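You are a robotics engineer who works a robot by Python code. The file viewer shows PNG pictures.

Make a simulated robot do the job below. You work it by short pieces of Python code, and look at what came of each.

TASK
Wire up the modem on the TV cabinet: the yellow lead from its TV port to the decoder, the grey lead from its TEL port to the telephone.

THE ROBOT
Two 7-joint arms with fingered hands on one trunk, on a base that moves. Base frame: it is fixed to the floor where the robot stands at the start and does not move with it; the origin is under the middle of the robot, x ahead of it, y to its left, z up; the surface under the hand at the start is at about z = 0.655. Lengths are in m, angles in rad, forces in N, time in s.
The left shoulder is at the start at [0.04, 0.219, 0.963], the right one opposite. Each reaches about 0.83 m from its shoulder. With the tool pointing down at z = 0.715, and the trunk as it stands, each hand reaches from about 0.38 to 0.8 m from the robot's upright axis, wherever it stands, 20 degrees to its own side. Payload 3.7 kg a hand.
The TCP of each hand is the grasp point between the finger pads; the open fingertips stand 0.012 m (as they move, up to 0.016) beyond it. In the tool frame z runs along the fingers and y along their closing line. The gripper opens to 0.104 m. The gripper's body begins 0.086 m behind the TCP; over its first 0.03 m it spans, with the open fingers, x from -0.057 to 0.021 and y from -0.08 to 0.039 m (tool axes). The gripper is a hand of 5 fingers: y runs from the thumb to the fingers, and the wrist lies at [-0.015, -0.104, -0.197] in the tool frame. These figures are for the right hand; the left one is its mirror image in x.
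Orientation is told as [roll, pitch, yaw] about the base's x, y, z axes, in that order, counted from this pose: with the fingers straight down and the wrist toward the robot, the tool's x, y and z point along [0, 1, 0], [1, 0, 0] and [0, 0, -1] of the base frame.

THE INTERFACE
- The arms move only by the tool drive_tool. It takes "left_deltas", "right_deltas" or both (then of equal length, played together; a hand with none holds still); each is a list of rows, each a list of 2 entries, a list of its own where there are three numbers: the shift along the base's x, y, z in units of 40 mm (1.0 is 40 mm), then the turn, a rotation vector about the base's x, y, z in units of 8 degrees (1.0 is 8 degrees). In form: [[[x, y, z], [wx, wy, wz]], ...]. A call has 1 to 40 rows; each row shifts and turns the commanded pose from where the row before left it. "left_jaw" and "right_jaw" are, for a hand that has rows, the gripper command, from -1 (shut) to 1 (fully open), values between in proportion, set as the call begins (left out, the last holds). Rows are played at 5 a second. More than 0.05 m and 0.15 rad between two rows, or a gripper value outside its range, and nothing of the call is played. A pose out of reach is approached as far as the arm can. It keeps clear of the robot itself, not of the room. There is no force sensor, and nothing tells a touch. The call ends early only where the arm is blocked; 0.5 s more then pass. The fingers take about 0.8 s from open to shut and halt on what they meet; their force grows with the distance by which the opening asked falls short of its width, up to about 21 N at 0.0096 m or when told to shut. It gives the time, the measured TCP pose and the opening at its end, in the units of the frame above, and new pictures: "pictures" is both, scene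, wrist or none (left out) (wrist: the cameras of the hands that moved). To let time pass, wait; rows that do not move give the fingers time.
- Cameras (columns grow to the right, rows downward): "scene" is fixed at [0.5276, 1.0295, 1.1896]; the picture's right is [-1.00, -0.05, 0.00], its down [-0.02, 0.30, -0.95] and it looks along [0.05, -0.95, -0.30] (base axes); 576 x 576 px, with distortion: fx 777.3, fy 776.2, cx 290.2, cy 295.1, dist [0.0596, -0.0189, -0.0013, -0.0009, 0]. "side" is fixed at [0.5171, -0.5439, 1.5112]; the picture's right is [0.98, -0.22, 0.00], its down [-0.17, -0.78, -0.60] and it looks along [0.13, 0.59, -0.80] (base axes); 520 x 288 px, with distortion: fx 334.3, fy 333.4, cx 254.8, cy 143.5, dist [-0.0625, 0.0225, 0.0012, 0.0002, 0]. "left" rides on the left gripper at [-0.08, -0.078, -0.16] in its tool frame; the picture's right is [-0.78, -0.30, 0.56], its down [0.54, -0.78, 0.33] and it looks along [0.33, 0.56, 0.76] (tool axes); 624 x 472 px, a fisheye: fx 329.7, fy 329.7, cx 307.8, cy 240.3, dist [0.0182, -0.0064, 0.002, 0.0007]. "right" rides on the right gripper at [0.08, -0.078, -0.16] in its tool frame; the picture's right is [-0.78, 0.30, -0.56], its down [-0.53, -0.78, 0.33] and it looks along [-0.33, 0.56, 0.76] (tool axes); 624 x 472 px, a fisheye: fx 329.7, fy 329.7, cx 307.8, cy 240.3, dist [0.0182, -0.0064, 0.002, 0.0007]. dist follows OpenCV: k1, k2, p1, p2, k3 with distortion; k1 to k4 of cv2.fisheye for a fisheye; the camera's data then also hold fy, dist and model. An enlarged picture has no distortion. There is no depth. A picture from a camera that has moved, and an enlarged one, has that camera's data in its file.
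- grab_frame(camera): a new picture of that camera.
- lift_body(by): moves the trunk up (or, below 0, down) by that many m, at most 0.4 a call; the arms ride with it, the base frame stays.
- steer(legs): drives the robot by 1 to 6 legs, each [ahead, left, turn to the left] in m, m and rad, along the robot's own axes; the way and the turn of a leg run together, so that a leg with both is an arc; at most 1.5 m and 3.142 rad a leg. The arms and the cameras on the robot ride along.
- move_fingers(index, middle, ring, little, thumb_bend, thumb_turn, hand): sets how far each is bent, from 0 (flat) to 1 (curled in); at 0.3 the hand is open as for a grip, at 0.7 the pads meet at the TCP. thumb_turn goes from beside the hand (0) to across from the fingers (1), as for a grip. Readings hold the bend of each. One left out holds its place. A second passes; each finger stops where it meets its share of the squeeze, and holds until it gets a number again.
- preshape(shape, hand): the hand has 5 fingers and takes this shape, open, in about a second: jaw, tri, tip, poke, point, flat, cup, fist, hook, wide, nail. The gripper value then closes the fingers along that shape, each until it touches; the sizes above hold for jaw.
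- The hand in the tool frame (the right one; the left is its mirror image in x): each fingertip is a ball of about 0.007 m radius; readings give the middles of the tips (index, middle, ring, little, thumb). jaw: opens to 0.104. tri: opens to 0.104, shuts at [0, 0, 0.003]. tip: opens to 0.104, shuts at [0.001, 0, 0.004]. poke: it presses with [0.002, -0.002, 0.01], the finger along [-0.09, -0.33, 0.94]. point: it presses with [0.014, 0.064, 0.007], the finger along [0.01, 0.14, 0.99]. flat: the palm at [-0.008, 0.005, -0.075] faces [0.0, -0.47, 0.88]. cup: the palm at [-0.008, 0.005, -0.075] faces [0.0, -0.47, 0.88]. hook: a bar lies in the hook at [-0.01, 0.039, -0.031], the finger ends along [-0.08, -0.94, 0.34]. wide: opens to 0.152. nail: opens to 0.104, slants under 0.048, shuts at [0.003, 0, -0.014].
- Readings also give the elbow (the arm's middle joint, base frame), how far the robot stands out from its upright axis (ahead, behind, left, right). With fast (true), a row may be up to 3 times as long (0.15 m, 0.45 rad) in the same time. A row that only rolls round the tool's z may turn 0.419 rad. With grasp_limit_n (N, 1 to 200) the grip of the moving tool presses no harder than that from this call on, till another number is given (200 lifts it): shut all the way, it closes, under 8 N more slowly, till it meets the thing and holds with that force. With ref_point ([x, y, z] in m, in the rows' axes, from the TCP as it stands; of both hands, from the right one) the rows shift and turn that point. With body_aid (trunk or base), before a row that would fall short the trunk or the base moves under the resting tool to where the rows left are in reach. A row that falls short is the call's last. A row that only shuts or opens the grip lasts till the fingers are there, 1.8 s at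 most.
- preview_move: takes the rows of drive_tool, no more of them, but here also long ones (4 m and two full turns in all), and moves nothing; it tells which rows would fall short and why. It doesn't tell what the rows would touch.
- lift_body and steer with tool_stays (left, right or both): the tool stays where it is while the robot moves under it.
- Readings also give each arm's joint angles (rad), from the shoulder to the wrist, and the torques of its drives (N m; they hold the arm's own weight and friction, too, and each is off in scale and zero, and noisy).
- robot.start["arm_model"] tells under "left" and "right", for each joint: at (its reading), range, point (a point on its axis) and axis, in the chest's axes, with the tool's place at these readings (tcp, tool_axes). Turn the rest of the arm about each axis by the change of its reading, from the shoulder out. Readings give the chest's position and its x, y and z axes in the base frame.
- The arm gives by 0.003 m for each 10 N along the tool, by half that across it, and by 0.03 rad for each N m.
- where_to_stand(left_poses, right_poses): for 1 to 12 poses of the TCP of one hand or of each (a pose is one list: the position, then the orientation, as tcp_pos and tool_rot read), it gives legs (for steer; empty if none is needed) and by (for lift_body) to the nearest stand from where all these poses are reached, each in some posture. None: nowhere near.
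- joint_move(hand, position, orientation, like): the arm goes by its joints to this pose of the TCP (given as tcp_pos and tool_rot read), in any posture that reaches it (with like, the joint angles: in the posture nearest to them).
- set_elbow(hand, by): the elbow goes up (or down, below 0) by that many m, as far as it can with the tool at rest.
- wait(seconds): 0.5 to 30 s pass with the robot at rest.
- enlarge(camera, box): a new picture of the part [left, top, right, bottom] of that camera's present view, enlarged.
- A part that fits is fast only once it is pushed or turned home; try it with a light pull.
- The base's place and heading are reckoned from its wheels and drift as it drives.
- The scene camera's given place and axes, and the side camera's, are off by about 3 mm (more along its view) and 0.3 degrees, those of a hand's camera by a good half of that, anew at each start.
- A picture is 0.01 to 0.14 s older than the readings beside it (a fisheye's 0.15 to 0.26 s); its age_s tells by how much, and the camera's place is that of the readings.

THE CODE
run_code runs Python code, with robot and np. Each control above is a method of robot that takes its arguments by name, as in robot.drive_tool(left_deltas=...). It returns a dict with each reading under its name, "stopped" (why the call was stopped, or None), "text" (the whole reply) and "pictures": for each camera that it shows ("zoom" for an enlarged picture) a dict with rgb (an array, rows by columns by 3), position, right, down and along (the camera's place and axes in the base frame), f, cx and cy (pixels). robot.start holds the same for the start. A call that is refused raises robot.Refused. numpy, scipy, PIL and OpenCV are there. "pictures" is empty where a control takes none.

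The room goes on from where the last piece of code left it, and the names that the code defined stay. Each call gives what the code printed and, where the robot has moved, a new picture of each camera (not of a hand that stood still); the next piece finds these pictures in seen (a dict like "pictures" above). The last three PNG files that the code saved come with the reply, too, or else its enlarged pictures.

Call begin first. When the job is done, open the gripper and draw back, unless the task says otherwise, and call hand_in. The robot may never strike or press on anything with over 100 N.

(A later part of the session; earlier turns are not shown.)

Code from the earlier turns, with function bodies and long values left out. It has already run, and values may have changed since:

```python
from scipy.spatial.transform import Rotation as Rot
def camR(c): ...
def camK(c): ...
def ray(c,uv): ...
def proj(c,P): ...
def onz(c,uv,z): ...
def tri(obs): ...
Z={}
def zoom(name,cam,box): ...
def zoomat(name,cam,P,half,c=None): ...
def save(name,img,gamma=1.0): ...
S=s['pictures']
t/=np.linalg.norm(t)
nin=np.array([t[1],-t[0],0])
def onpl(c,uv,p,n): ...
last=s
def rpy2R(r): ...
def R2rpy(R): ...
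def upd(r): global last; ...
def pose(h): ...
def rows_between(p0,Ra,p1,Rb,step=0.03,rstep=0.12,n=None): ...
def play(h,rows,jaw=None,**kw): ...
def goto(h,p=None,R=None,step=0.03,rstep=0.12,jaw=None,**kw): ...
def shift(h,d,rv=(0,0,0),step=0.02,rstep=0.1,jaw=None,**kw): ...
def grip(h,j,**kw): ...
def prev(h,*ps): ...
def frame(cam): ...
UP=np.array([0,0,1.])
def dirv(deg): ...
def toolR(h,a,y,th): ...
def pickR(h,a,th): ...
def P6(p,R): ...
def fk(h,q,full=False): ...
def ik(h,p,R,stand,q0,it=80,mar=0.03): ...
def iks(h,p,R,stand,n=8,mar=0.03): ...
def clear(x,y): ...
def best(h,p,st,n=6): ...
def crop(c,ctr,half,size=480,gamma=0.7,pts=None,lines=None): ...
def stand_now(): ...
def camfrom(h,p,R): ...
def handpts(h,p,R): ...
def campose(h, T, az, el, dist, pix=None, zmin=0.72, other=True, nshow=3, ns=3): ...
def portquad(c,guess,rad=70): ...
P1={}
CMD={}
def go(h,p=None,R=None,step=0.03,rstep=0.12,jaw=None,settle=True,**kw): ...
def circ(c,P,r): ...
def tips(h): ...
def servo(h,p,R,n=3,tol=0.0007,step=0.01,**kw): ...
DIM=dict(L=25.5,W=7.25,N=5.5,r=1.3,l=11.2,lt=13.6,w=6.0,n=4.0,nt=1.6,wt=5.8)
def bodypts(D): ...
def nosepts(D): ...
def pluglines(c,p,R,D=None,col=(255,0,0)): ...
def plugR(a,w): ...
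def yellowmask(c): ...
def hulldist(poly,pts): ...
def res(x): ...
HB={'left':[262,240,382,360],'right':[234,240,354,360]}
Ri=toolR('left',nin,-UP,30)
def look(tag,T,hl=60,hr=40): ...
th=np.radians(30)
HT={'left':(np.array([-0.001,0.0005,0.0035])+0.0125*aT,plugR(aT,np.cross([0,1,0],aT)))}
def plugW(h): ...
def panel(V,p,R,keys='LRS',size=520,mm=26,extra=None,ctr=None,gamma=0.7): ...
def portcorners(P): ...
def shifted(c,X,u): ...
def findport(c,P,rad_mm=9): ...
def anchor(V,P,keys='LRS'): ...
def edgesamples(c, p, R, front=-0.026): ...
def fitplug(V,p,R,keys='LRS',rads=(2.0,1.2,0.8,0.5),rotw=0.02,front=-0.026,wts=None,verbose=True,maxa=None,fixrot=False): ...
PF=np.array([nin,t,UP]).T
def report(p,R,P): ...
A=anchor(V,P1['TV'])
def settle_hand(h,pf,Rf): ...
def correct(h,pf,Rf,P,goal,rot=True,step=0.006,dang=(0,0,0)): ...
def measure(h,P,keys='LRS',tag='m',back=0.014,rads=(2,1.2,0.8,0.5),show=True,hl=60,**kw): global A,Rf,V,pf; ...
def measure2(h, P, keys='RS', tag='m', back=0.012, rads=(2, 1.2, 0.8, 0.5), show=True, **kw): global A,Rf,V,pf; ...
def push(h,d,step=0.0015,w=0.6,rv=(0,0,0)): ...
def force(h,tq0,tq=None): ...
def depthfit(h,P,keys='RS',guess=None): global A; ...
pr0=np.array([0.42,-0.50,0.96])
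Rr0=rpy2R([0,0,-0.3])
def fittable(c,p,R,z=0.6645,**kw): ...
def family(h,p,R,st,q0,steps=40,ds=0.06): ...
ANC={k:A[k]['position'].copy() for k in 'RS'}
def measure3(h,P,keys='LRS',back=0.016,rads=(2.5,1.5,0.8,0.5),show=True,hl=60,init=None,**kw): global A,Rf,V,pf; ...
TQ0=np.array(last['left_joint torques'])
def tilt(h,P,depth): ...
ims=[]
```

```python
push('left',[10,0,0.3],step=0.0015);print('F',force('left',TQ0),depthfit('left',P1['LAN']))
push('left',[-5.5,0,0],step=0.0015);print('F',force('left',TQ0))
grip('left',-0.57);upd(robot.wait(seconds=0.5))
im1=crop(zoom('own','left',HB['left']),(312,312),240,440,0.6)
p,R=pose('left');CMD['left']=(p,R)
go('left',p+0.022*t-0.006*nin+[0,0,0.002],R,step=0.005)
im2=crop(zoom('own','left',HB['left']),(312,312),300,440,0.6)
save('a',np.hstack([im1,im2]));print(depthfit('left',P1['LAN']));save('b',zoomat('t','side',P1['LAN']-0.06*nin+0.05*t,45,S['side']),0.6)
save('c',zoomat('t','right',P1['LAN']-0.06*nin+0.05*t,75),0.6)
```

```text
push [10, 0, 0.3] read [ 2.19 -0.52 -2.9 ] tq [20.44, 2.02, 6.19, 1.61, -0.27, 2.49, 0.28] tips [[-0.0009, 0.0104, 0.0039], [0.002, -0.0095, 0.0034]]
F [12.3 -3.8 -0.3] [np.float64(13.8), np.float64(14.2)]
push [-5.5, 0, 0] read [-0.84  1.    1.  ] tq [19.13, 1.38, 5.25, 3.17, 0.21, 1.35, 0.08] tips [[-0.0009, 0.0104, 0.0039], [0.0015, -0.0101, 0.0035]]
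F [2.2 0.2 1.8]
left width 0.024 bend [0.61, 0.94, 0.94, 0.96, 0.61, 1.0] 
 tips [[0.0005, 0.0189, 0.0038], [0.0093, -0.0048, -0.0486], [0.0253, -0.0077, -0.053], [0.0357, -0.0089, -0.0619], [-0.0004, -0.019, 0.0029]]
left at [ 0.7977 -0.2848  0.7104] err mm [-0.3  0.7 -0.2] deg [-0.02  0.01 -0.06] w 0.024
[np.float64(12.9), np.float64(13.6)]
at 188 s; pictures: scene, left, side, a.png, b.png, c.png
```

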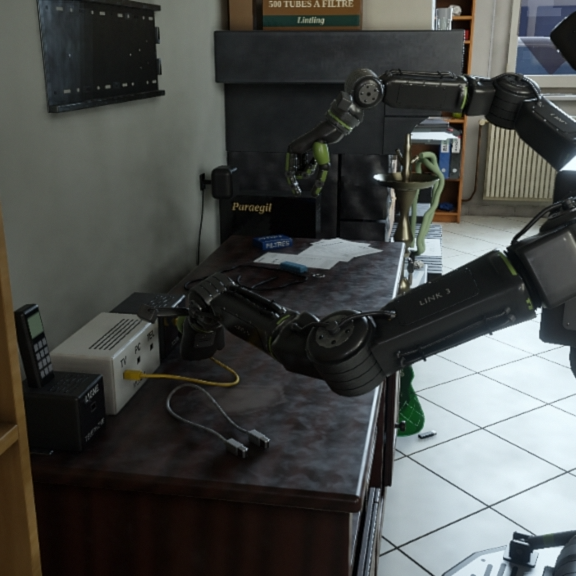

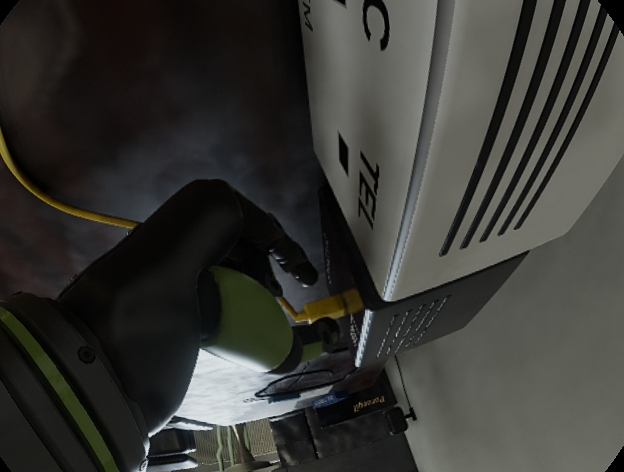

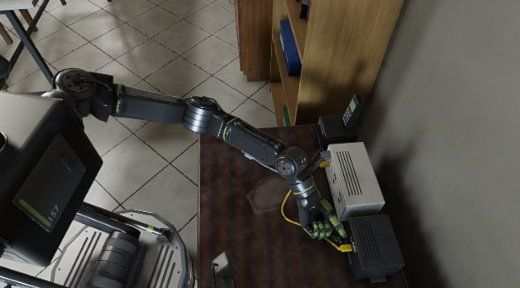

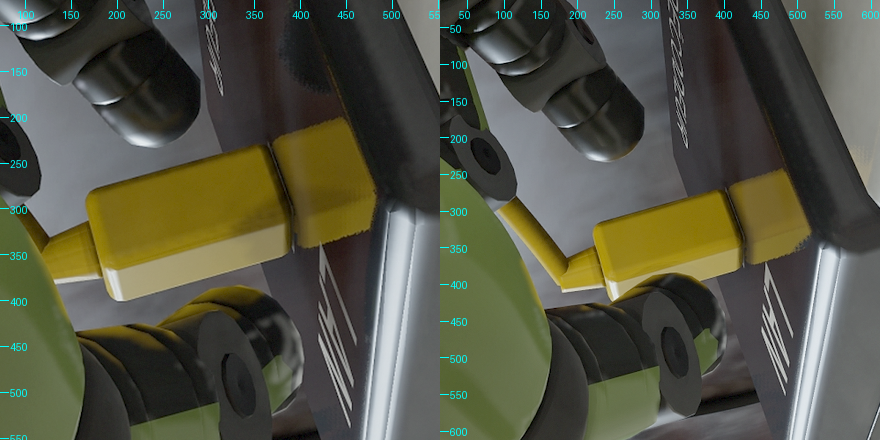

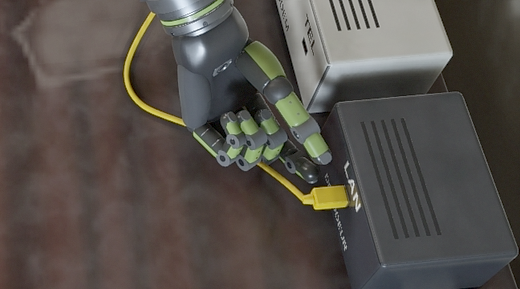

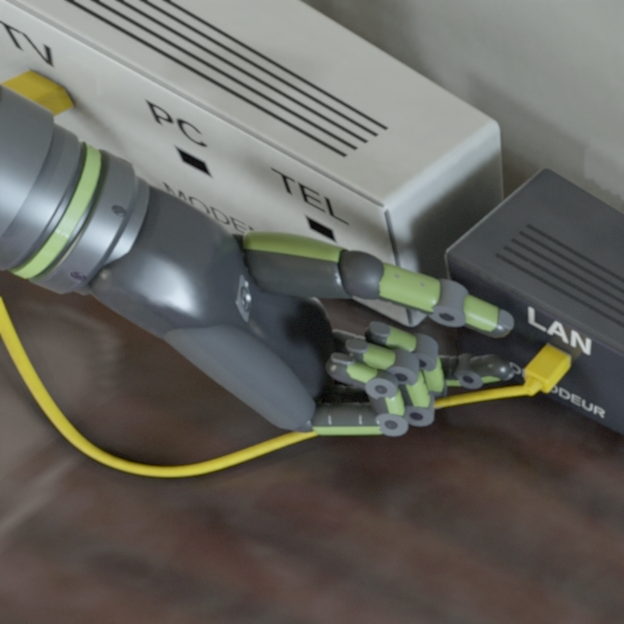

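```python
p,R=CMD['left']
go('left',p+0.006*t+[0,0,0.025],R,step=0.006,settle=False)
go('left',p+0.03*t-0.04*nin+[0,0,0.13],R,step=0.015)
print(last['left_joint angles'],last['left_elbow'])
save('b',zoomat('t','side',[0.72,-0.14,0.68],80,S['side']),0.6)
save('c',zoomat('t','scene',[0.74,-0.1,0.68],100,S['scene']),0.6)
```

```text
left at [ 0.7985 -0.28    0.7358] err mm [-0.3 -0.4  0.2] deg [ 0.03  0.05 -0.23] w 0.024
left at [ 0.7624 -0.25    0.8395] err mm [ 0.2  0.6 -1.1] deg [ 0.    0.06 -0.23] w 0.024
[1.131, 0.592, -0.887, 1.436, 1.258, -1.016, 3.009] [0.5169, 0.159, 0.8597]
at 192 s; pictures: scene, left, side, b.png, c.png
```

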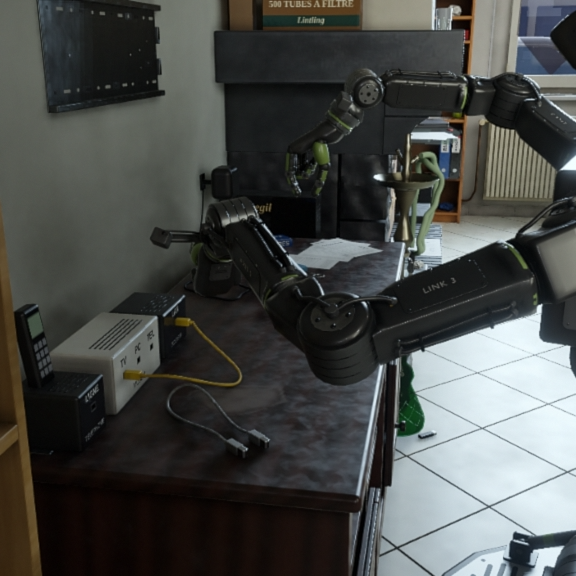

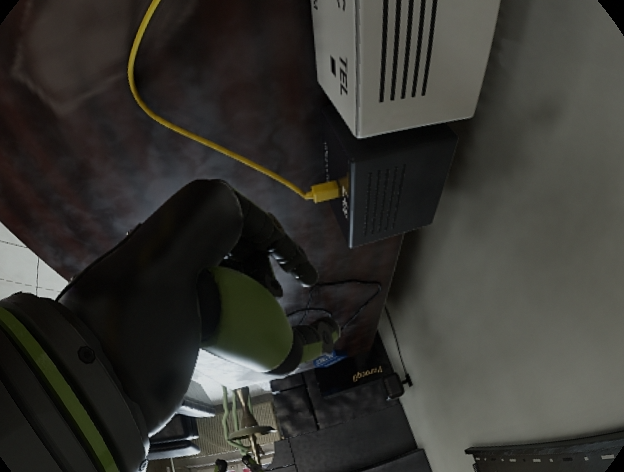

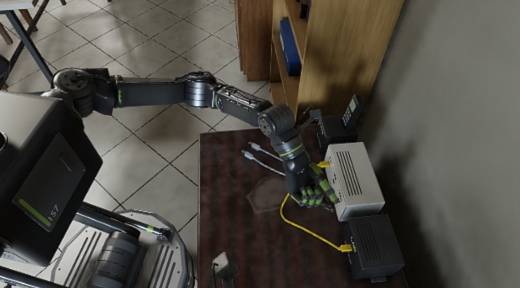

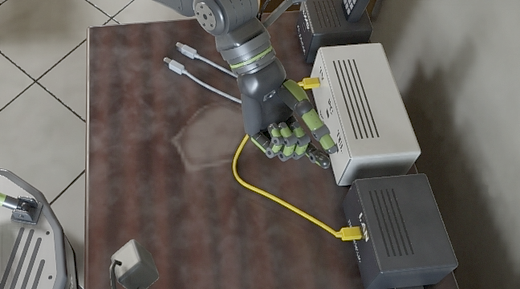

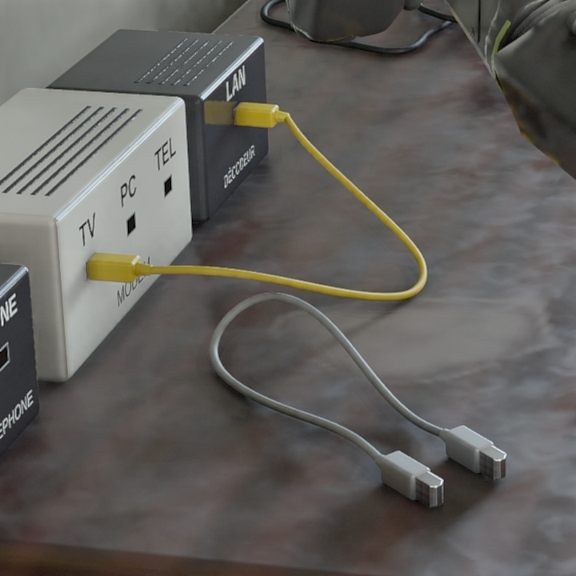

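```python
P1['LIGNE']=P1['TV']+0.1148*t
GA=np.array([0.660,0.070,0.666]);GB=np.array([0.632,0.042,0.666])
Rgp=pickR('right',dirv(135),30);Rri=toolR('right',nin,-UP,30)
def track(h,st,q0,wps,n=8):
    q=np.array(q0,float);out=[];pa,Ra=wps[0]
    q,e,el,wr=ik(h,pa,Ra,st,q,mar=0.05)
    if e>1e-3: return None
    out.append((q.copy(),el))
    for pb,Rb in wps[1:]:
        rv=Rot.from_matrix(Rb@Ra.T).as_rotvec()
        for f_ in np.linspace(0,1,n+1)[1:]:
            q,e,el,wr=ik(h,pa+(pb-pa)*f_,Rot.from_rotvec(rv*f_).as_matrix()@Ra,st,q,mar=0.05,it=30)
            if e>1e-3: return None
        out.append((q.copy(),el));pa,Ra=pb,Rb
    return out
seeds=[[1.2,1.04,-1.3,1.68,1.82,-0.84,0.13],[1.2,1.04,-1.3,1.68,1.0,-1.1,0.7],[1.2,1.04,-1.3,1.68,-1.32,0.84,-2.9]]
for y,yaw in [(0.05,0.2),(0.1,0.15),(0.1,0.3),(0.05,0.4),(0.0,0.4),(0.15,0.2)]:
    x=0.487-(0.35+(0.177-y)*0.1295)/0.9916;st=(x,y,yaw,0.93);print(np.round(st,3))
    for sd in seeds[::2]:
      for k in ('TEL','LIGNE'):
        o=track('right',st,sd,[(GA,Rgp),(GA+[0,0,0.1],Rgp),(P1[k]-0.09*nin+[0,0,0.07],Rri),(P1[k]-0.004*nin,Rri)])
        print('  ',k,None if o is None else [(q.round(1).tolist(),round(el[2],2)) for q,el in (o[0],o[2],o[3])])
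```

```text
[0.117 0.05  0.2   0.93 ]
   TEL [([1.2, 0.7, -1.3, 1.5, 1.8, -0.8, 0.1], np.float64(0.85)), ([1.3, 1.4, -1.4, 1.6, 2.1, -0.7, 2.4], np.float64(0.91)), ([1.2, 1.1, -1.4, 1.1, 2.3, -0.8, 2.0], np.float64(0.87))]
   LIGNE [([1.2, 0.7, -1.3, 1.5, 1.8, -0.8, 0.1], np.float64(0.85)), ([0.8, 0.5, -0.4, 1.6, 1.0, -1.2, 2.9], np.float64(0.74)), ([0.9, 0.4, -0.5, 1.1, 1.1, -1.0, 2.6], np.float64(0.75))]
   TEL None
   LIGNE None
[0.124 0.1   0.15  0.93 ]
   TEL [([1.2, 0.8, -1.3, 1.5, 1.8, -0.9, 0.0], np.float64(0.85)), ([1.3, 1.3, -1.4, 1.5, 2.2, -0.8, 2.2], np.float64(0.91)), ([1.2, 1.0, -1.4, 1.0, 2.4, -0.9, 1.9], np.float64(0.87))]
   LIGNE [([1.2, 0.8, -1.3, 1.5, 1.8, -0.9, 0.0], np.float64(0.85)), ([1.9, 0.8, -2.2, 1.6, 2.0, -0.2, 3.0], np.float64(1.0)), ([1.4, 0.6, -1.8, 1.1, 2.2, -0.5, 2.4], np.float64(0.89))]
   TEL None
   LIGNE None
[0.124 0.1   0.3   0.93 ]
   TEL [([1.1, 1.0, -1.3, 1.6, 1.8, -0.8, 0.1], np.float64(0.86)), ([1.1, 1.6, -1.3, 1.6, 2.3, -0.7, 2.1], np.float64(0.93)), ([1.1, 1.3, -1.3, 1.1, 2.4, -0.8, 1.9], np.float64(0.88))]
   LIGNE [([1.1, 1.0, -1.3, 1.6, 1.8, -0.8, 0.1], np.float64(0.86)), ([0.6, 0.7, -0.2, 1.8, 1.1, -1.2, 2.9], np.float64(0.73)), ([0.7, 0.6, -0.3, 1.3, 1.1, -1.1, 2.6], np.float64(0.74))]
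   TEL None
   LIGNE None
[0.117 0.05  0.4   0.93 ]
   TEL [([1.2, 1.0, -1.3, 1.7, 1.8, -0.7, 0.2], np.float64(0.86)), ([1.0, 1.7, -1.2, 1.8, 2.3, -0.6, 2.3], np.float64(0.95)), ([1.0, 1.4, -1.3, 1.3, 2.4, -0.7, 2.0], np.float64(0.89))]
   LIGNE [([1.2, 1.0, -1.3, 1.7, 1.8, -0.7, 0.2], np.float64(0.86)), ([0.5, 0.5, -0.1, 1.8, 0.9, -1.4, 2.9], np.float64(0.7)), ([0.6, 0.5, -0.1, 1.3, 0.9, -1.2, 2.6], np.float64(0.71))]
   TEL [([1.1, 1.0, -1.3, 1.7, -1.4, 0.7, -2.9], np.float64(0.86)), ([1.0, 1.7, -1.2, 1.8, -0.9, 0.6, -0.9], np.float64(0.95)), ([1.0, 1.4, -1.3, 1.3, -0.7, 0.7, -1.2], np.float64(0.89))]
   LIGNE [([1.1, 1.0, -1.3, 1.7, -1.4, 0.7, -2.9], np.float64(0.86)), ([1.4, 1.1, -1.5, 1.8, -1.9, 0.6, 0.3], np.float64(0.9)), ([1.2, 1.0, -1.5, 1.3, -1.5, 0.5, -0.3], np.float64(0.87))]
[0.111 0.    0.4   0.93 ]
   TEL [([1.2, 0.9, -1.4, 1.6, 1.7, -0.7, 0.3], np.float64(0.86)), ([1.2, 1.6, -1.3, 1.8, 2.0, -0.5, 2.6], np.float64(0.93)), ([1.1, 1.3, -1.3, 1.4, 2.3, -0.6, 2.1], np.float64(0.89))]
   LIGNE [([1.2, 0.9, -1.4, 1.6, 1.7, -0.7, 0.3], np.float64(0.86)), ([0.6, 0.4, -0.1, 1.7, 0.8, -1.4, 2.9], np.float64(0.7)), ([0.7, 0.4, -0.2, 1.3, 0.8, -1.1, 2.6], np.float64(0.72))]
   TEL [([1.2, 0.9, -1.4, 1.6, -1.5, 0.7, -2.8], np.float64(0.86)), ([1.2, 1.6, -1.3, 1.8, -1.1, 0.5, -0.6], np.float64(0.93)), ([1.1, 1.3, -1.3, 1.4, -0.9, 0.6, -1.0], np.float64(0.89))]
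   LIGNE [([1.2, 0.9, -1.4, 1.6, -1.5, 0.7, -2.8], np.float64(0.86)), ([1.3, 1.0, -1.4, 1.7, -2.0, 0.7, 0.4], np.float64(0.88)), ([1.2, 0.8, -1.4, 1.3, -1.6, 0.5, -0.2], np.float64(0.86))]
[0.131 0.15  0.2   0.93 ]
   TEL [([1.1, 1.0, -1.3, 1.5, 1.9, -0.9, -0.1], np.float64(0.86)), ([1.2, 1.5, -1.4, 1.5, 2.4, -0.8, 2.0], np.float64(0.92)), ([1.2, 1.1, -1.3, 0.9, 2.5, -1.0, 1.8], np.float64(0.87))]
   LIGNE [([1.1, 1.0, -1.3, 1.5, 1.9, -0.9, -0.1], np.float64(0.86)), ([1.6, 1.1, -1.7, 1.7, 1.7, -0.5, 2.9], np.float64(0.93)), ([1.3, 0.8, -1.5, 1.2, 2.1, -0.6, 2.4], np.float64(0.87))]
   TEL None
   LIGNE None
at 192 s; pictures: none, as the robot has not moved
```

```python
pl0=np.array([0.62,-0.07,0.95]);Rl0=rpy2R([-0.15,0,-0.3])
tx=prev('left',(pl0,Rl0));print(tx[:200])
if tx.startswith('every'): go('left',pl0,Rl0,step=0.02,rstep=0.1)
tx=prev('right',(pr0,Rr0));print(tx[:200])
if tx.startswith('every'): go('right',pr0,Rr0)
print(last['left_joint angles'],last['left_elbow'],last['right_joint angles'],last['right_elbow'],last['stands out'],last['robot x, y, heading'])
```

```text
every row is in reach
left fingertips at the last pose, as now bent (base frame): [[0.637, -0.076, 0.946], [0.621, -0.054, 0.996], [0.623, -0.037, 1.001], [0.625, -0.025, 1.005], [0.602, -0.065, 0.947
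left at [ 0.6206 -0.0699  0.952 ] err mm [0.6 0.1 2. ] deg [ 0.   -0.   -0.17] w 0.024
every row is in reach
right fingertips at the last pose, as now bent (base frame): [[0.435, -0.505, 0.956], [0.412, -0.508, 1.007], [0.404, -0.522, 1.015], [0.4, -0.533, 1.022], [0.401, -0.495, 0.957]
right at [ 0.4203 -0.4998  0.962 ] err mm [0.3 0.2 2. ] deg [ 0.11 -0.03  0.06] w 0.0206
[1.676, 0.932, -1.037, 1.944, 1.333, -1.702, 1.075] [0.503, 0.2478, 0.9919] [-0.665, 2.094, 1.145, 1.93, 1.669, -1.293, 0.757] [0.0498, -0.5849, 1.0891] [0.521, 0.438, 0.539, 0.559] [0.102, -0.0824, -0.403]
at 200 s; pictures: scene, right, left, side
```

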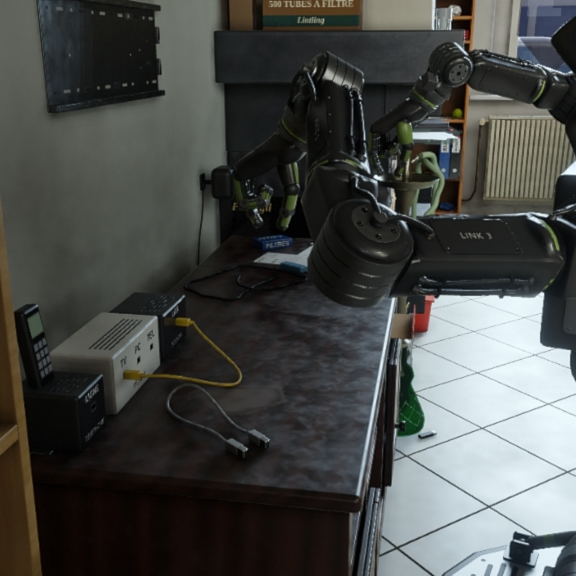

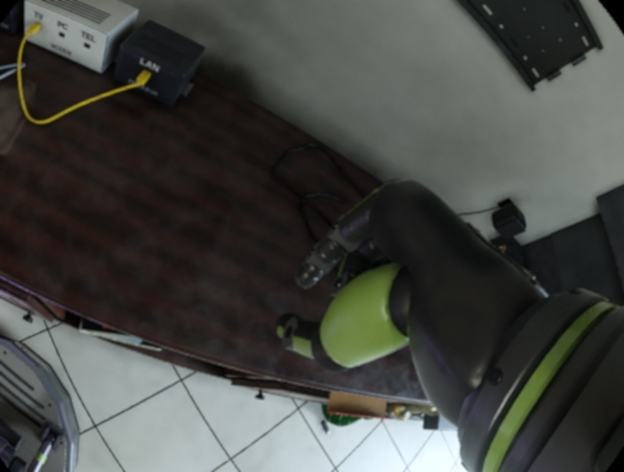

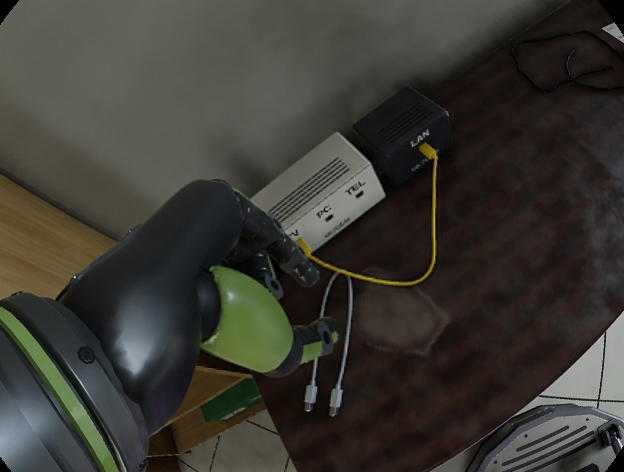

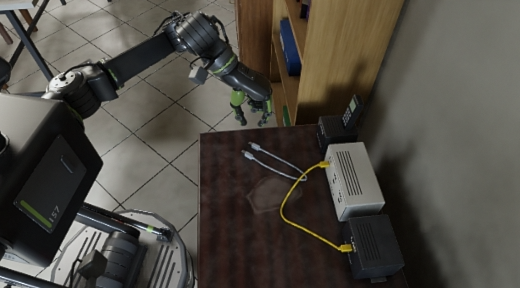

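```python
x,y,hd=last['robot x, y, heading']
x1,y1=x-0.04*np.cos(hd),y-0.04*np.sin(hd);h2=0.2
def loc(dx,dy,h): return [dx*np.cos(h)+dy*np.sin(h),-dx*np.sin(h)+dy*np.cos(h),0]
r=upd(robot.steer(legs=[[-0.04,0,0],[0,0,h2-hd],loc(0.128-x1,0.15-y1,h2)]))
print(r['stopped'],r['robot x, y, heading'],r['left_tcp_pos'],r['right_tcp_pos'],r['right_tool_rot'])
upd(robot.wait(seconds=0.5));CMD.clear()
```

```text
None [0.1217, 0.1529, 0.228] [0.535, 0.4688, 0.9508] [0.6259, 0.0041, 0.961] [0.002, -0.001, 0.326]
at 204 s; pictures: scene, right, left, side
```

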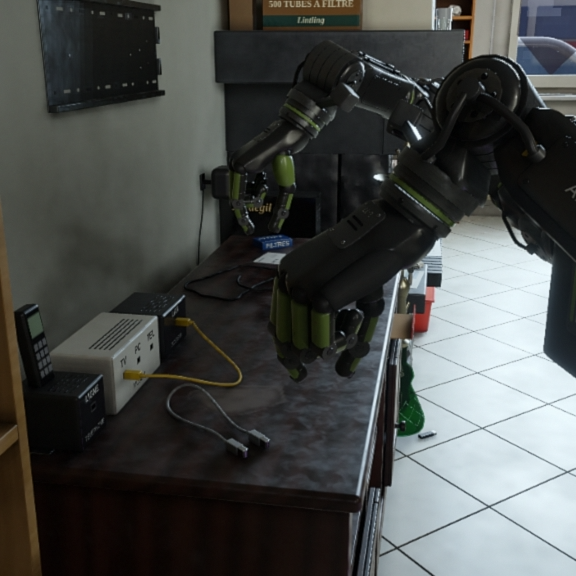

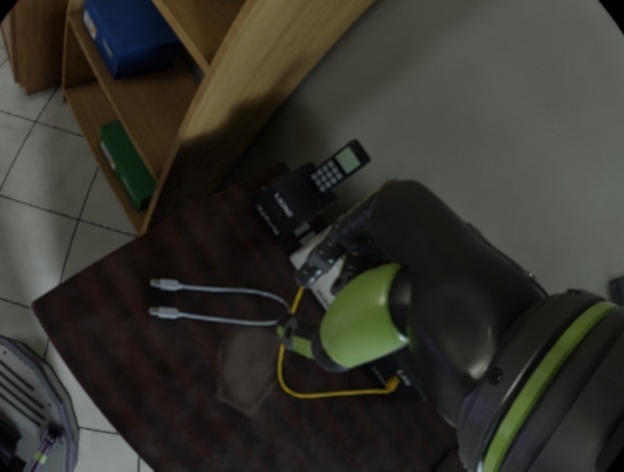

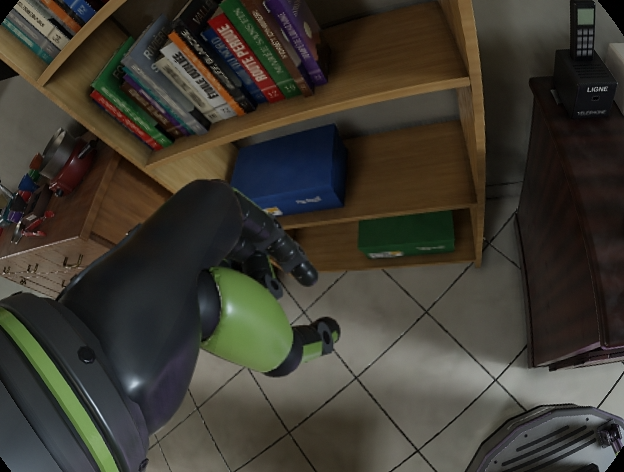

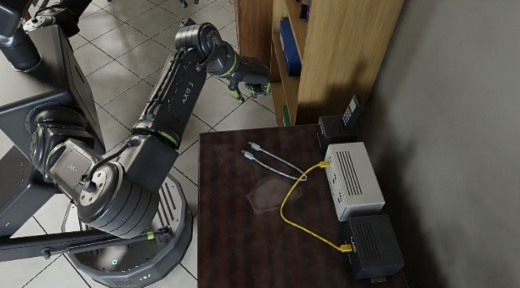

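```python
st=stand_now();ph=np.array([0.63,0.04,0.90])
qh,e,el,wr=ik('right',ph,Rgp,st,np.array([1.4,1.1,-1.3,1.7,1.7,-1.1,0.]));print(qh.round(2),e,el)
q0=np.array(last['right_joint angles']);C=Rot.from_euler('z',st[2]).as_matrix();o=np.array([st[0],st[1],st[3]]);zs=[]
for f_ in np.linspace(0,1,7):
    P,RR,pts,_=fk('right',q0+(qh-q0)*f_,True);print((C@P+o).round(2),(C@pts[3]+o).round(2),(C@pts[5]+o).round(2));zs.append((C@P+o)[2])
try:
    r=upd(robot.joint_move(hand='right',position=ph.tolist(),orientation=R2rpy(Rgp).tolist(),like=qh.tolist()));print(r['right_joint angles'],r['right_elbow'],r['right_tcp_pos'])
except robot.Refused as ex: print('refused',ex)
upd(robot.wait(seconds=0.5));CMD.clear()
```

```text
[ 1.53  1.11 -1.17  1.65  2.03 -1.26  0.17] 1.5582992712944866e-06 [ 0.4231 -0.2869  0.9588]
[0.63 0.   0.96] [ 0.38 -0.29  1.09] [ 0.53 -0.05  1.16]
[ 0.63 -0.09  0.97] [ 0.32 -0.33  1.07] [ 0.53 -0.14  1.16]
[ 0.62 -0.15  0.95] [ 0.29 -0.35  1.03] [ 0.53 -0.22  1.14]
[ 0.62 -0.15  0.91] [ 0.29 -0.36  0.97] [ 0.54 -0.26  1.09]
[ 0.63 -0.1   0.89] [ 0.33 -0.35  0.94] [ 0.57 -0.24  1.05]
[ 0.63 -0.03  0.89] [ 0.38 -0.32  0.93] [ 0.61 -0.19  1.04]
[0.63 0.04 0.9 ] [ 0.42 -0.29  0.96] [ 0.63 -0.11  1.06]
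[1.478, 1.101, -1.094, 1.648, 2.005, -1.288, 0.183] [0.4257, -0.285, 0.9516] [0.6305, 0.04, 0.8998]
at 209 s; pictures: scene, right, side
```

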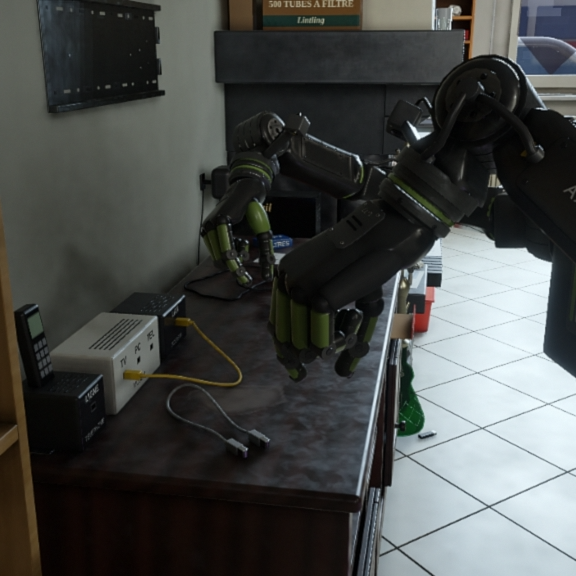

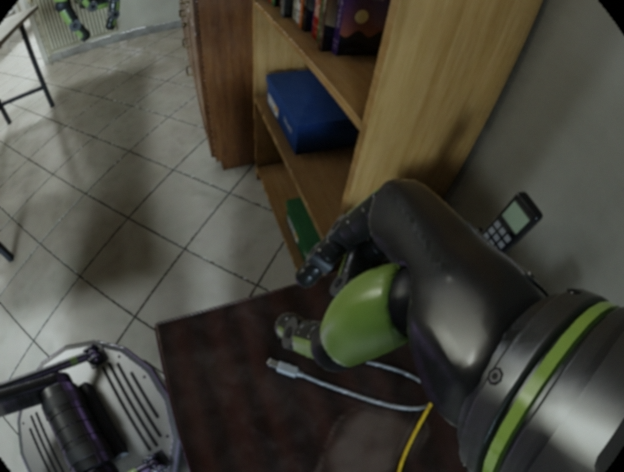

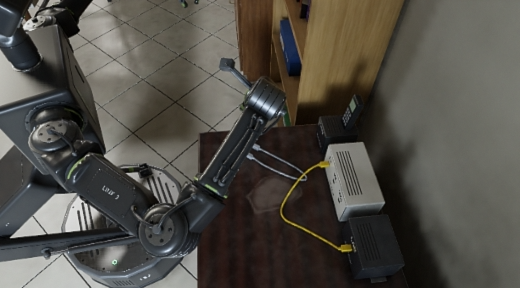

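```python
aG=dirv(135)
tx=prev('right',(GA-0.09*aG+[0,0,0.08],Rgp),(GA+[0,0,0.04],Rgp),(GA,Rgp),(GA+[0,0,0.12],Rgp),(P1['TEL']-0.09*nin+[0,0,0.07],Rri),(P1['TEL']-0.004*nin,Rri));print(tx[:300])
go('right',GA-0.10*aG+[0,0,0.09],Rgp,step=0.02,jaw=-0.57);Z['g1']=zoomat('t','right',GA-0.01*dirv(45),50)
go('right',GA-0.05*aG-0.07*dirv(45)+[0,0,0.05],Rgp,step=0.02);Z['g2']=zoomat('t','right',GA-0.01*dirv(45),55)
go('right',GA-0.035*aG+0.03*dirv(45)+[0,0,0.045],Rgp,step=0.02);Z['g3']=zoomat('t','right',GA-0.01*dirv(45),65)
print(last['right_joint angles'],last['right_elbow'],last['right_fingertips'])
save('a',np.hstack([crop(Z[k],(312,312),312,500,0.6,lines=pluglines(Z[k],GA+0.0125*aG-[0,0,0.0015],plugR(aG,UP))) for k in('g1','g2','g3')]))
```

```text
every row is in reach
right fingertips at the last pose, as now bent (base frame): [[0.828, -0.184, 0.691], [0.79, -0.22, 0.712], [0.773, -0.216, 0.715], [0.76, -0.215, 0.716], [0.828, -0.185, 0.726]]
right at [ 0.7294 -0.0006  0.7575] err mm [-1.3  0.1  1.5] deg [-0.14 -0.39  0.38] w 0.0229
right at [ 0.6468 -0.0136  0.7169] err mm [0.9 1.3 0.9] deg [-0.1  -0.35  0.44] w 0.0229
right at [0.7057 0.0678 0.7106] err mm [-0.3  1.3 -0.4] deg [-0.1  -0.43  0.49] w 0.0229
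[1.164, 0.878, -1.189, 1.302, 1.941, -1.019, -0.206] [0.4562, -0.2342, 0.8876] [[-0.0001, 0.0188, 0.0045], [-0.0087, -0.0046, -0.0468], [-0.0253, -0.0068, -0.0551], [-0.0363, -0.0079, -0.0626], [0.0, -0.0187, 0.0031]]
at 216 s; pictures: scene, right, side, a.png
```

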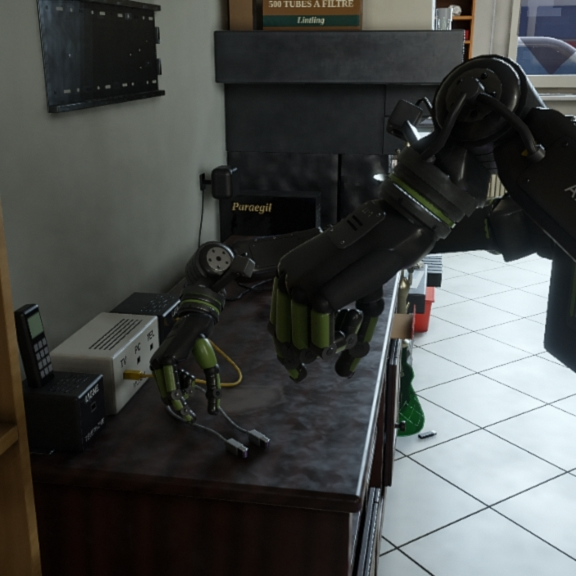

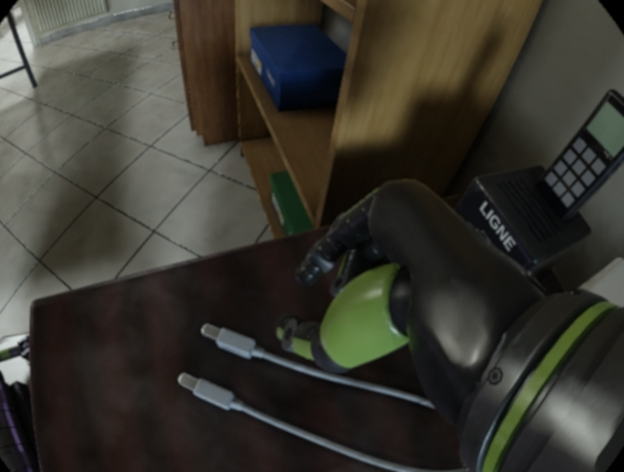

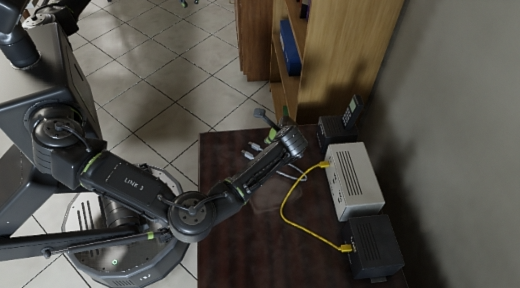

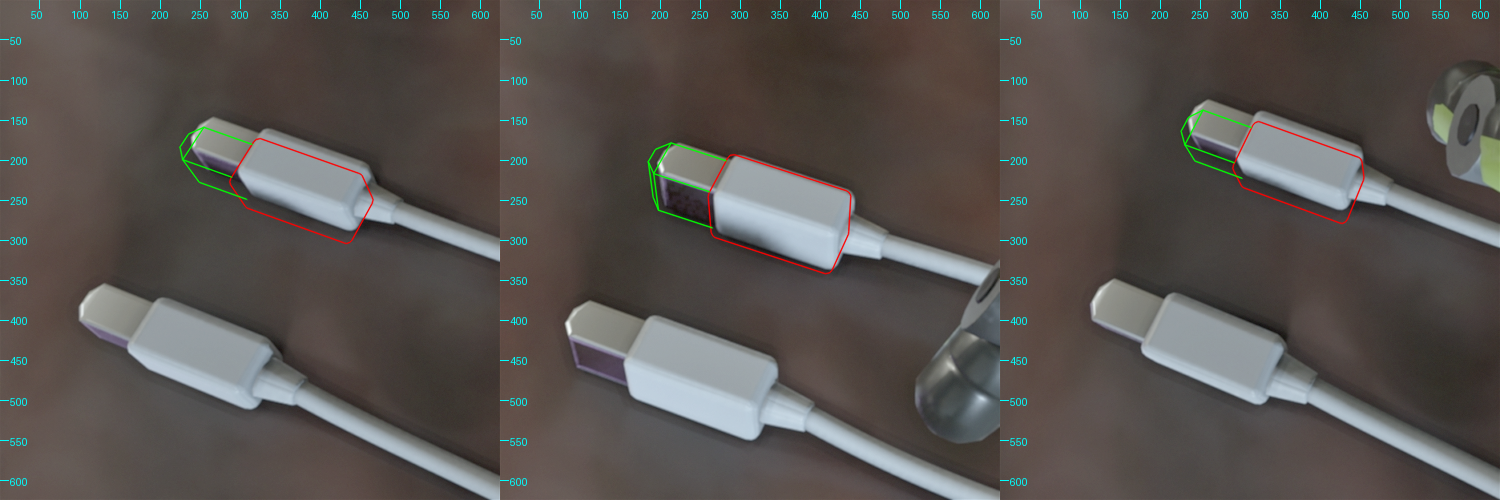

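```python
obs=[];hs=[]
for k in ('g1','g2','g3'):
    p,R=fitplug({'X':Z[k]},GA+0.0110*aG-[0,0,0.0015]+0.002*dirv(45),plugR(aG,UP),'X',rads=(3,2,1.2,0.8,0.5),rotw=0.1);obs.append((Z[k],proj(Z[k],p)));hs.append(np.degrees(np.arctan2(R[1,0],R[0,0])));print(p,hs[-1],R[2].round(2))
pA,e=tri(obs);print(pA,e)
aG=dirv(np.mean(hs));RA=plugR(aG,UP);Rgp=pickR('right',aG,30)
pin=pA-0.0135*aG;pin[2]=max(pA[2]+0.0012,0.665)
go('right',pin-0.004*Rgp[:,2]+[0,0,0.035],Rgp,step=0.015,settle=False)
go('right',pin-0.004*Rgp[:,2]+[0,0,0.018],Rgp,step=0.008)
c=zoom('g4','right',HB['right']);T=tips('right')
save('a',crop(c,(312,312),312,624,0.6,lines=pluglines(c,pA,RA)+[(circ(c,T[0],0.0065),(0,128,255)),(circ(c,T[4],0.008),(0,128,255))]))
save('b',zoomat('t','scene',pA,48,S['scene']),0.6)
```

```text
fit n [190] med res mm 0.052
[0.653  0.0816 0.6627] 134.7252385019198 [-0.    1.    0.01]
fit n [208] med res mm 0.055
[0.6523 0.0791 0.6643] 134.8909940100768 [0.01 0.99 0.1 ]
fit n [192] med res mm 0.047
[0.6524 0.0825 0.6602] 134.7799163407068 [ 0.    1.   -0.01]
[0.6528 0.0822 0.6607] [0.4, 0.7, 0.4]
right at [0.6638 0.0712 0.7045] err mm [ 0. -0.  1.] deg [-0.15 -0.47  0.12] w 0.0229
right at [0.6632 0.0733 0.6885] err mm [-0.6  2.1  2. ] deg [-0.15 -0.31  0.24] w 0.0229
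at 219 s; pictures: scene, right, side, a.png, b.png
```

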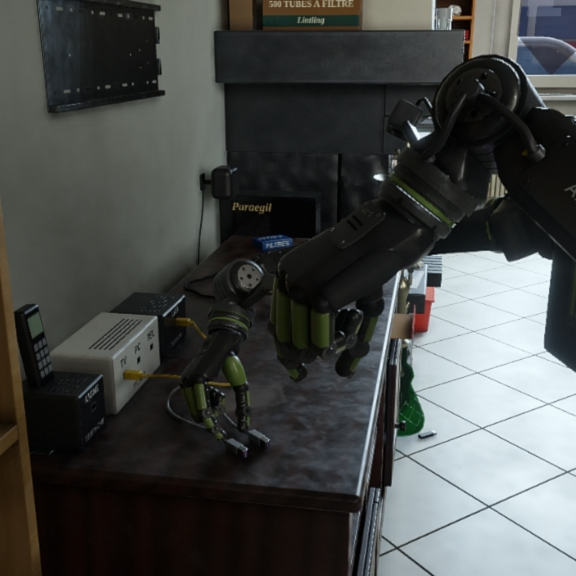

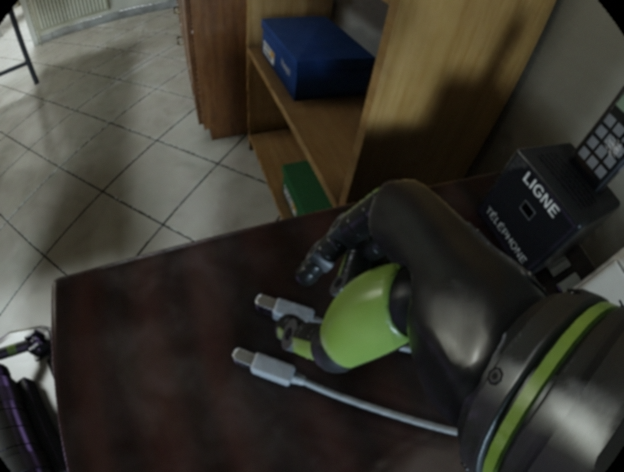

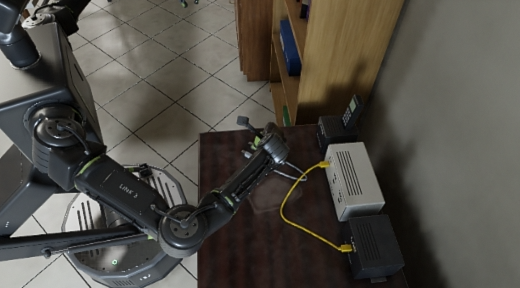

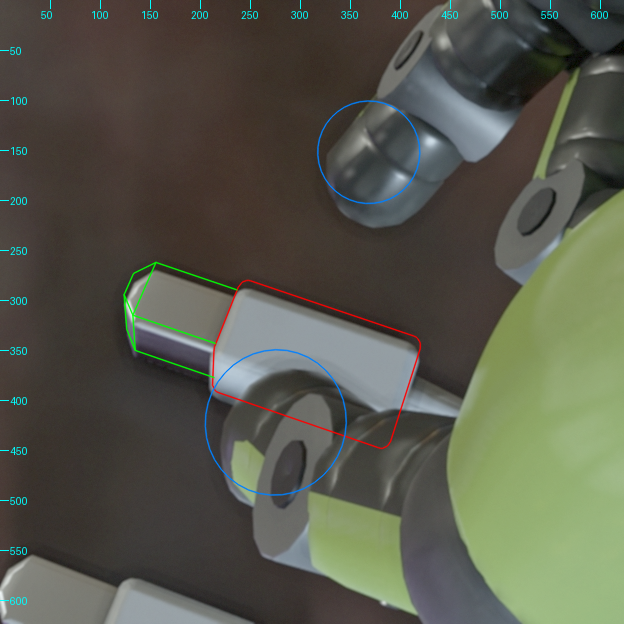

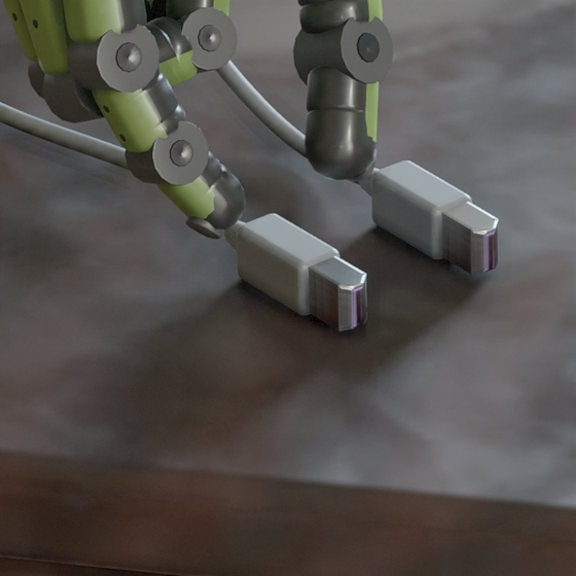

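```python
T=tips('right');M=(T[0]+T[4])/2
cR=shifted(Z['g4'],M,proj(Z['g4'],M)+[11,21]);cC=shifted(Z['t'],M,((217+341)/2,(203+146)/2))
print('shifts',(cR['position']-Z['g4']['position'])*1000,(cC['position']-Z['t']['position'])*1000, proj(cC,T[[0,4]]))
p,R=pose('right');RCS=R.T@(cR['position']-Z['g4']['position'])
pA2,RA2=fitplug({'R':cR,'C':cC},pA+(cR['position']-Z['g4']['position']),RA,'RC',rads=(4,3,2,1.2,0.8,0.5),rotw=0.1)
print(pA2,RA2[:,0],'pinch in plug frame',RA.T@(M-pA2)*1000)
save('a',panel({'R':cR,'C':cC},pA2,RA2,'RC',size=480))
```

```text
shifts [-0.2142  2.6689  0.8831] [6.8635 0.7208 0.3689] [[214.5994 203.5799]
 [342.1059 146.0447]]
fit n [202, 249] med res mm 0.107
[0.6518 0.0837 0.6626] [-0.6973  0.7167 -0.0126] pinch in plug frame [-13.5786  22.5573   0.8154]
at 219 s; pictures: a.png
```

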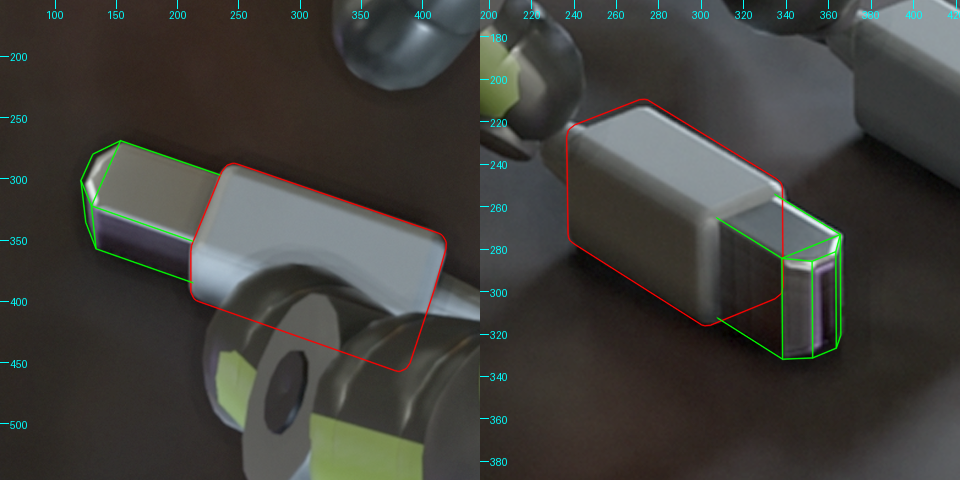

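```python
shift('right',[0,0,-0.014]-0.0006*RA[:,2],step=0.007);shift('right',[0,0,-0.0068],step=0.003);upd(robot.wait(seconds=0.6));CMD['right']=pose('right')
T=tips('right');M=(T[0]+T[4])/2;print('pinch in plug frame',RA.T@(M-pA2)*1000,last['right_joint torques'])
c={**zoomat('t','scene',pA,48,S['scene']),'position':cC['position']}
want=pA2-0.0135*aG+[0,0,0.0015]
save('a',np.hstack([crop(zoom('g5','right',HB['right']),(312,312),312,520,0.6),crop(c,(288,288),150,520,0.6,lines=[(circ(c,want+0.0188*dirv(44.8),0.0065),(0,128,255)),(circ(c,want-0.0188*dirv(44.8),0.008),(0,128,255))])]))
```

```text
pinch in plug frame [-13.9399   0.9573  -1.3754] [12.9, 2.22, 5.5, 1.33, 0.36, 0.18, 0.03]
at 221 s; pictures: scene, right, side, a.png
```

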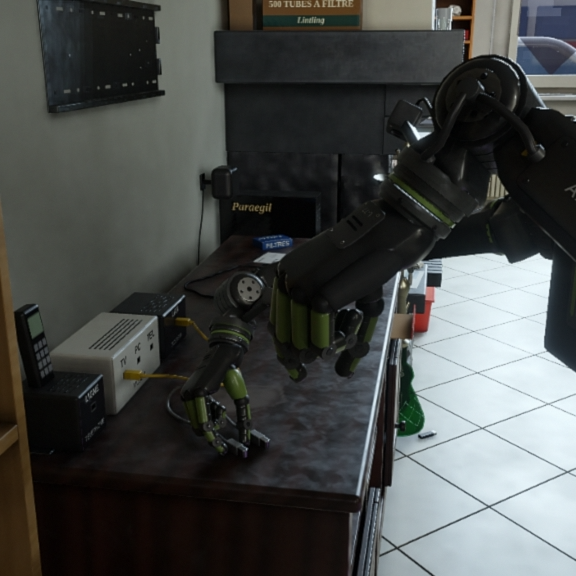

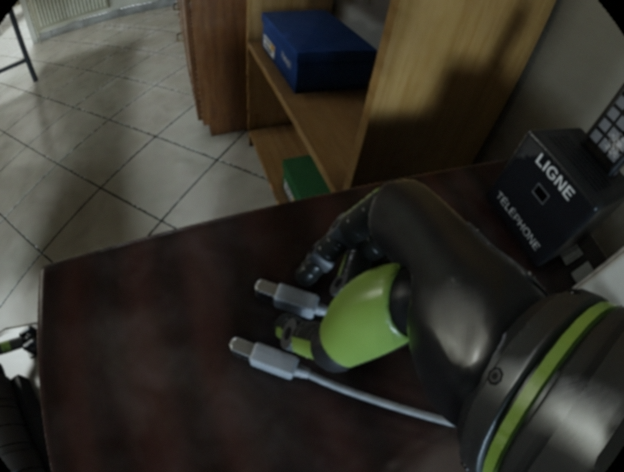

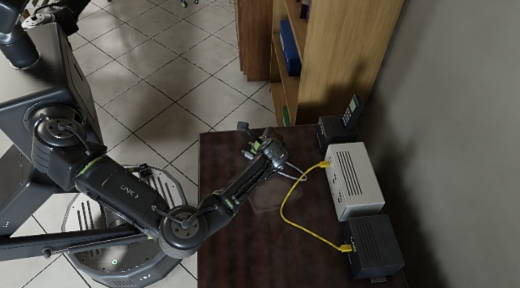

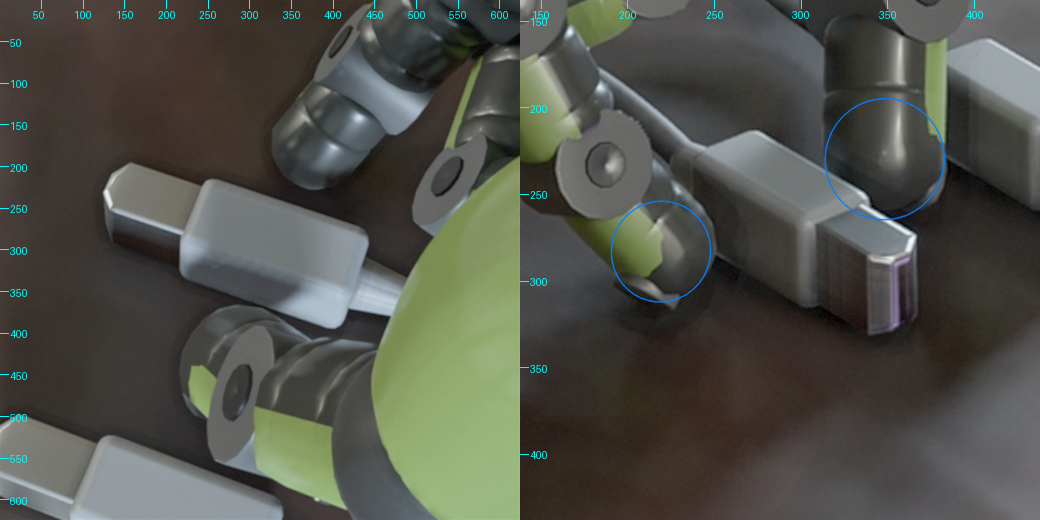

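```python
shift('right',[0,0,-0.0008]);upd(robot.wait(seconds=0.5));CMD['right']=pose('right')
grip('right',-1,grasp_limit_n=7)
im0=crop(zoom('t','right',HB['right']),(294,300),220,440,0.6)
p,R=CMD['right'];go('right',p+[0,0,0.012],R,step=0.006)
grip('right',-1,grasp_limit_n=200)
im1=crop(zoom('t','right',HB['right']),(294,300),220,440,0.6)
go('right',p+[0.0,-0.005,0.11],R,step=0.012)
c=zoom('h5','right',HB['right']);c={**c,'position':c['position']+pose('right')[1]@RCS}
aT=np.array([np.cos(th),0,np.sin(th)]);HT['right']=(np.array([0.001,0.0,0.0035])+0.0135*aT,plugR(aT,np.cross([0,1,0],aT)))
pi_,Ri_=plugW('right');pf,Rf=fitplug({'X':c},pi_,Ri_,'X',rads=(3,2,1.2,0.8,0.5),rotw=0.05);print((pf-pi_)*1000,np.degrees(Rot.from_matrix(Ri_.T@Rf).as_rotvec()))
save('a',np.hstack([im0,im1,crop(c,(294,300),220,440,0.6,lines=pluglines(c,pf,Rf))]))
```

```text
right width 0.009 bend [0.68, 0.97, 0.99, 1.0, 0.65, 1.0] 
 tips [[0.0005, 0.0098, 0.0042], [-0.008, -0.0033, -0.053], [-0.0247, -0.0071, -0.0599], [-0.0361, -0.0065, -0.0661], [0.0007, -0.0128, 0.0028]]
right at [0.6625 0.0718 0.6777] err mm [ 0.3  0.1 -0.9] deg [0. 0. 0.] w 0.0071
right width 0.0065 bend [0.67, 0.99, 1.0, 1.0, 0.67, 1.0] 
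 tips [[0.001, 0.0097, 0.004], [-0.0079, -0.0029, -0.0563], [-0.025, -0.0057, -0.0632], [-0.0356, -0.0068, -0.0694], [0.0007, -0.0128, 0.0028]]
right at [0.6616 0.0664 0.776 ] err mm [-0.6 -0.3 -0.6] deg [0. 0. 0.] w 0.0046
fit n [199] med res mm 0.063
[-0.4242  2.9626 -0.9365] [ 0.959  -1.5164  0.7967]
at 229 s; pictures: scene, right, side, a.png
```

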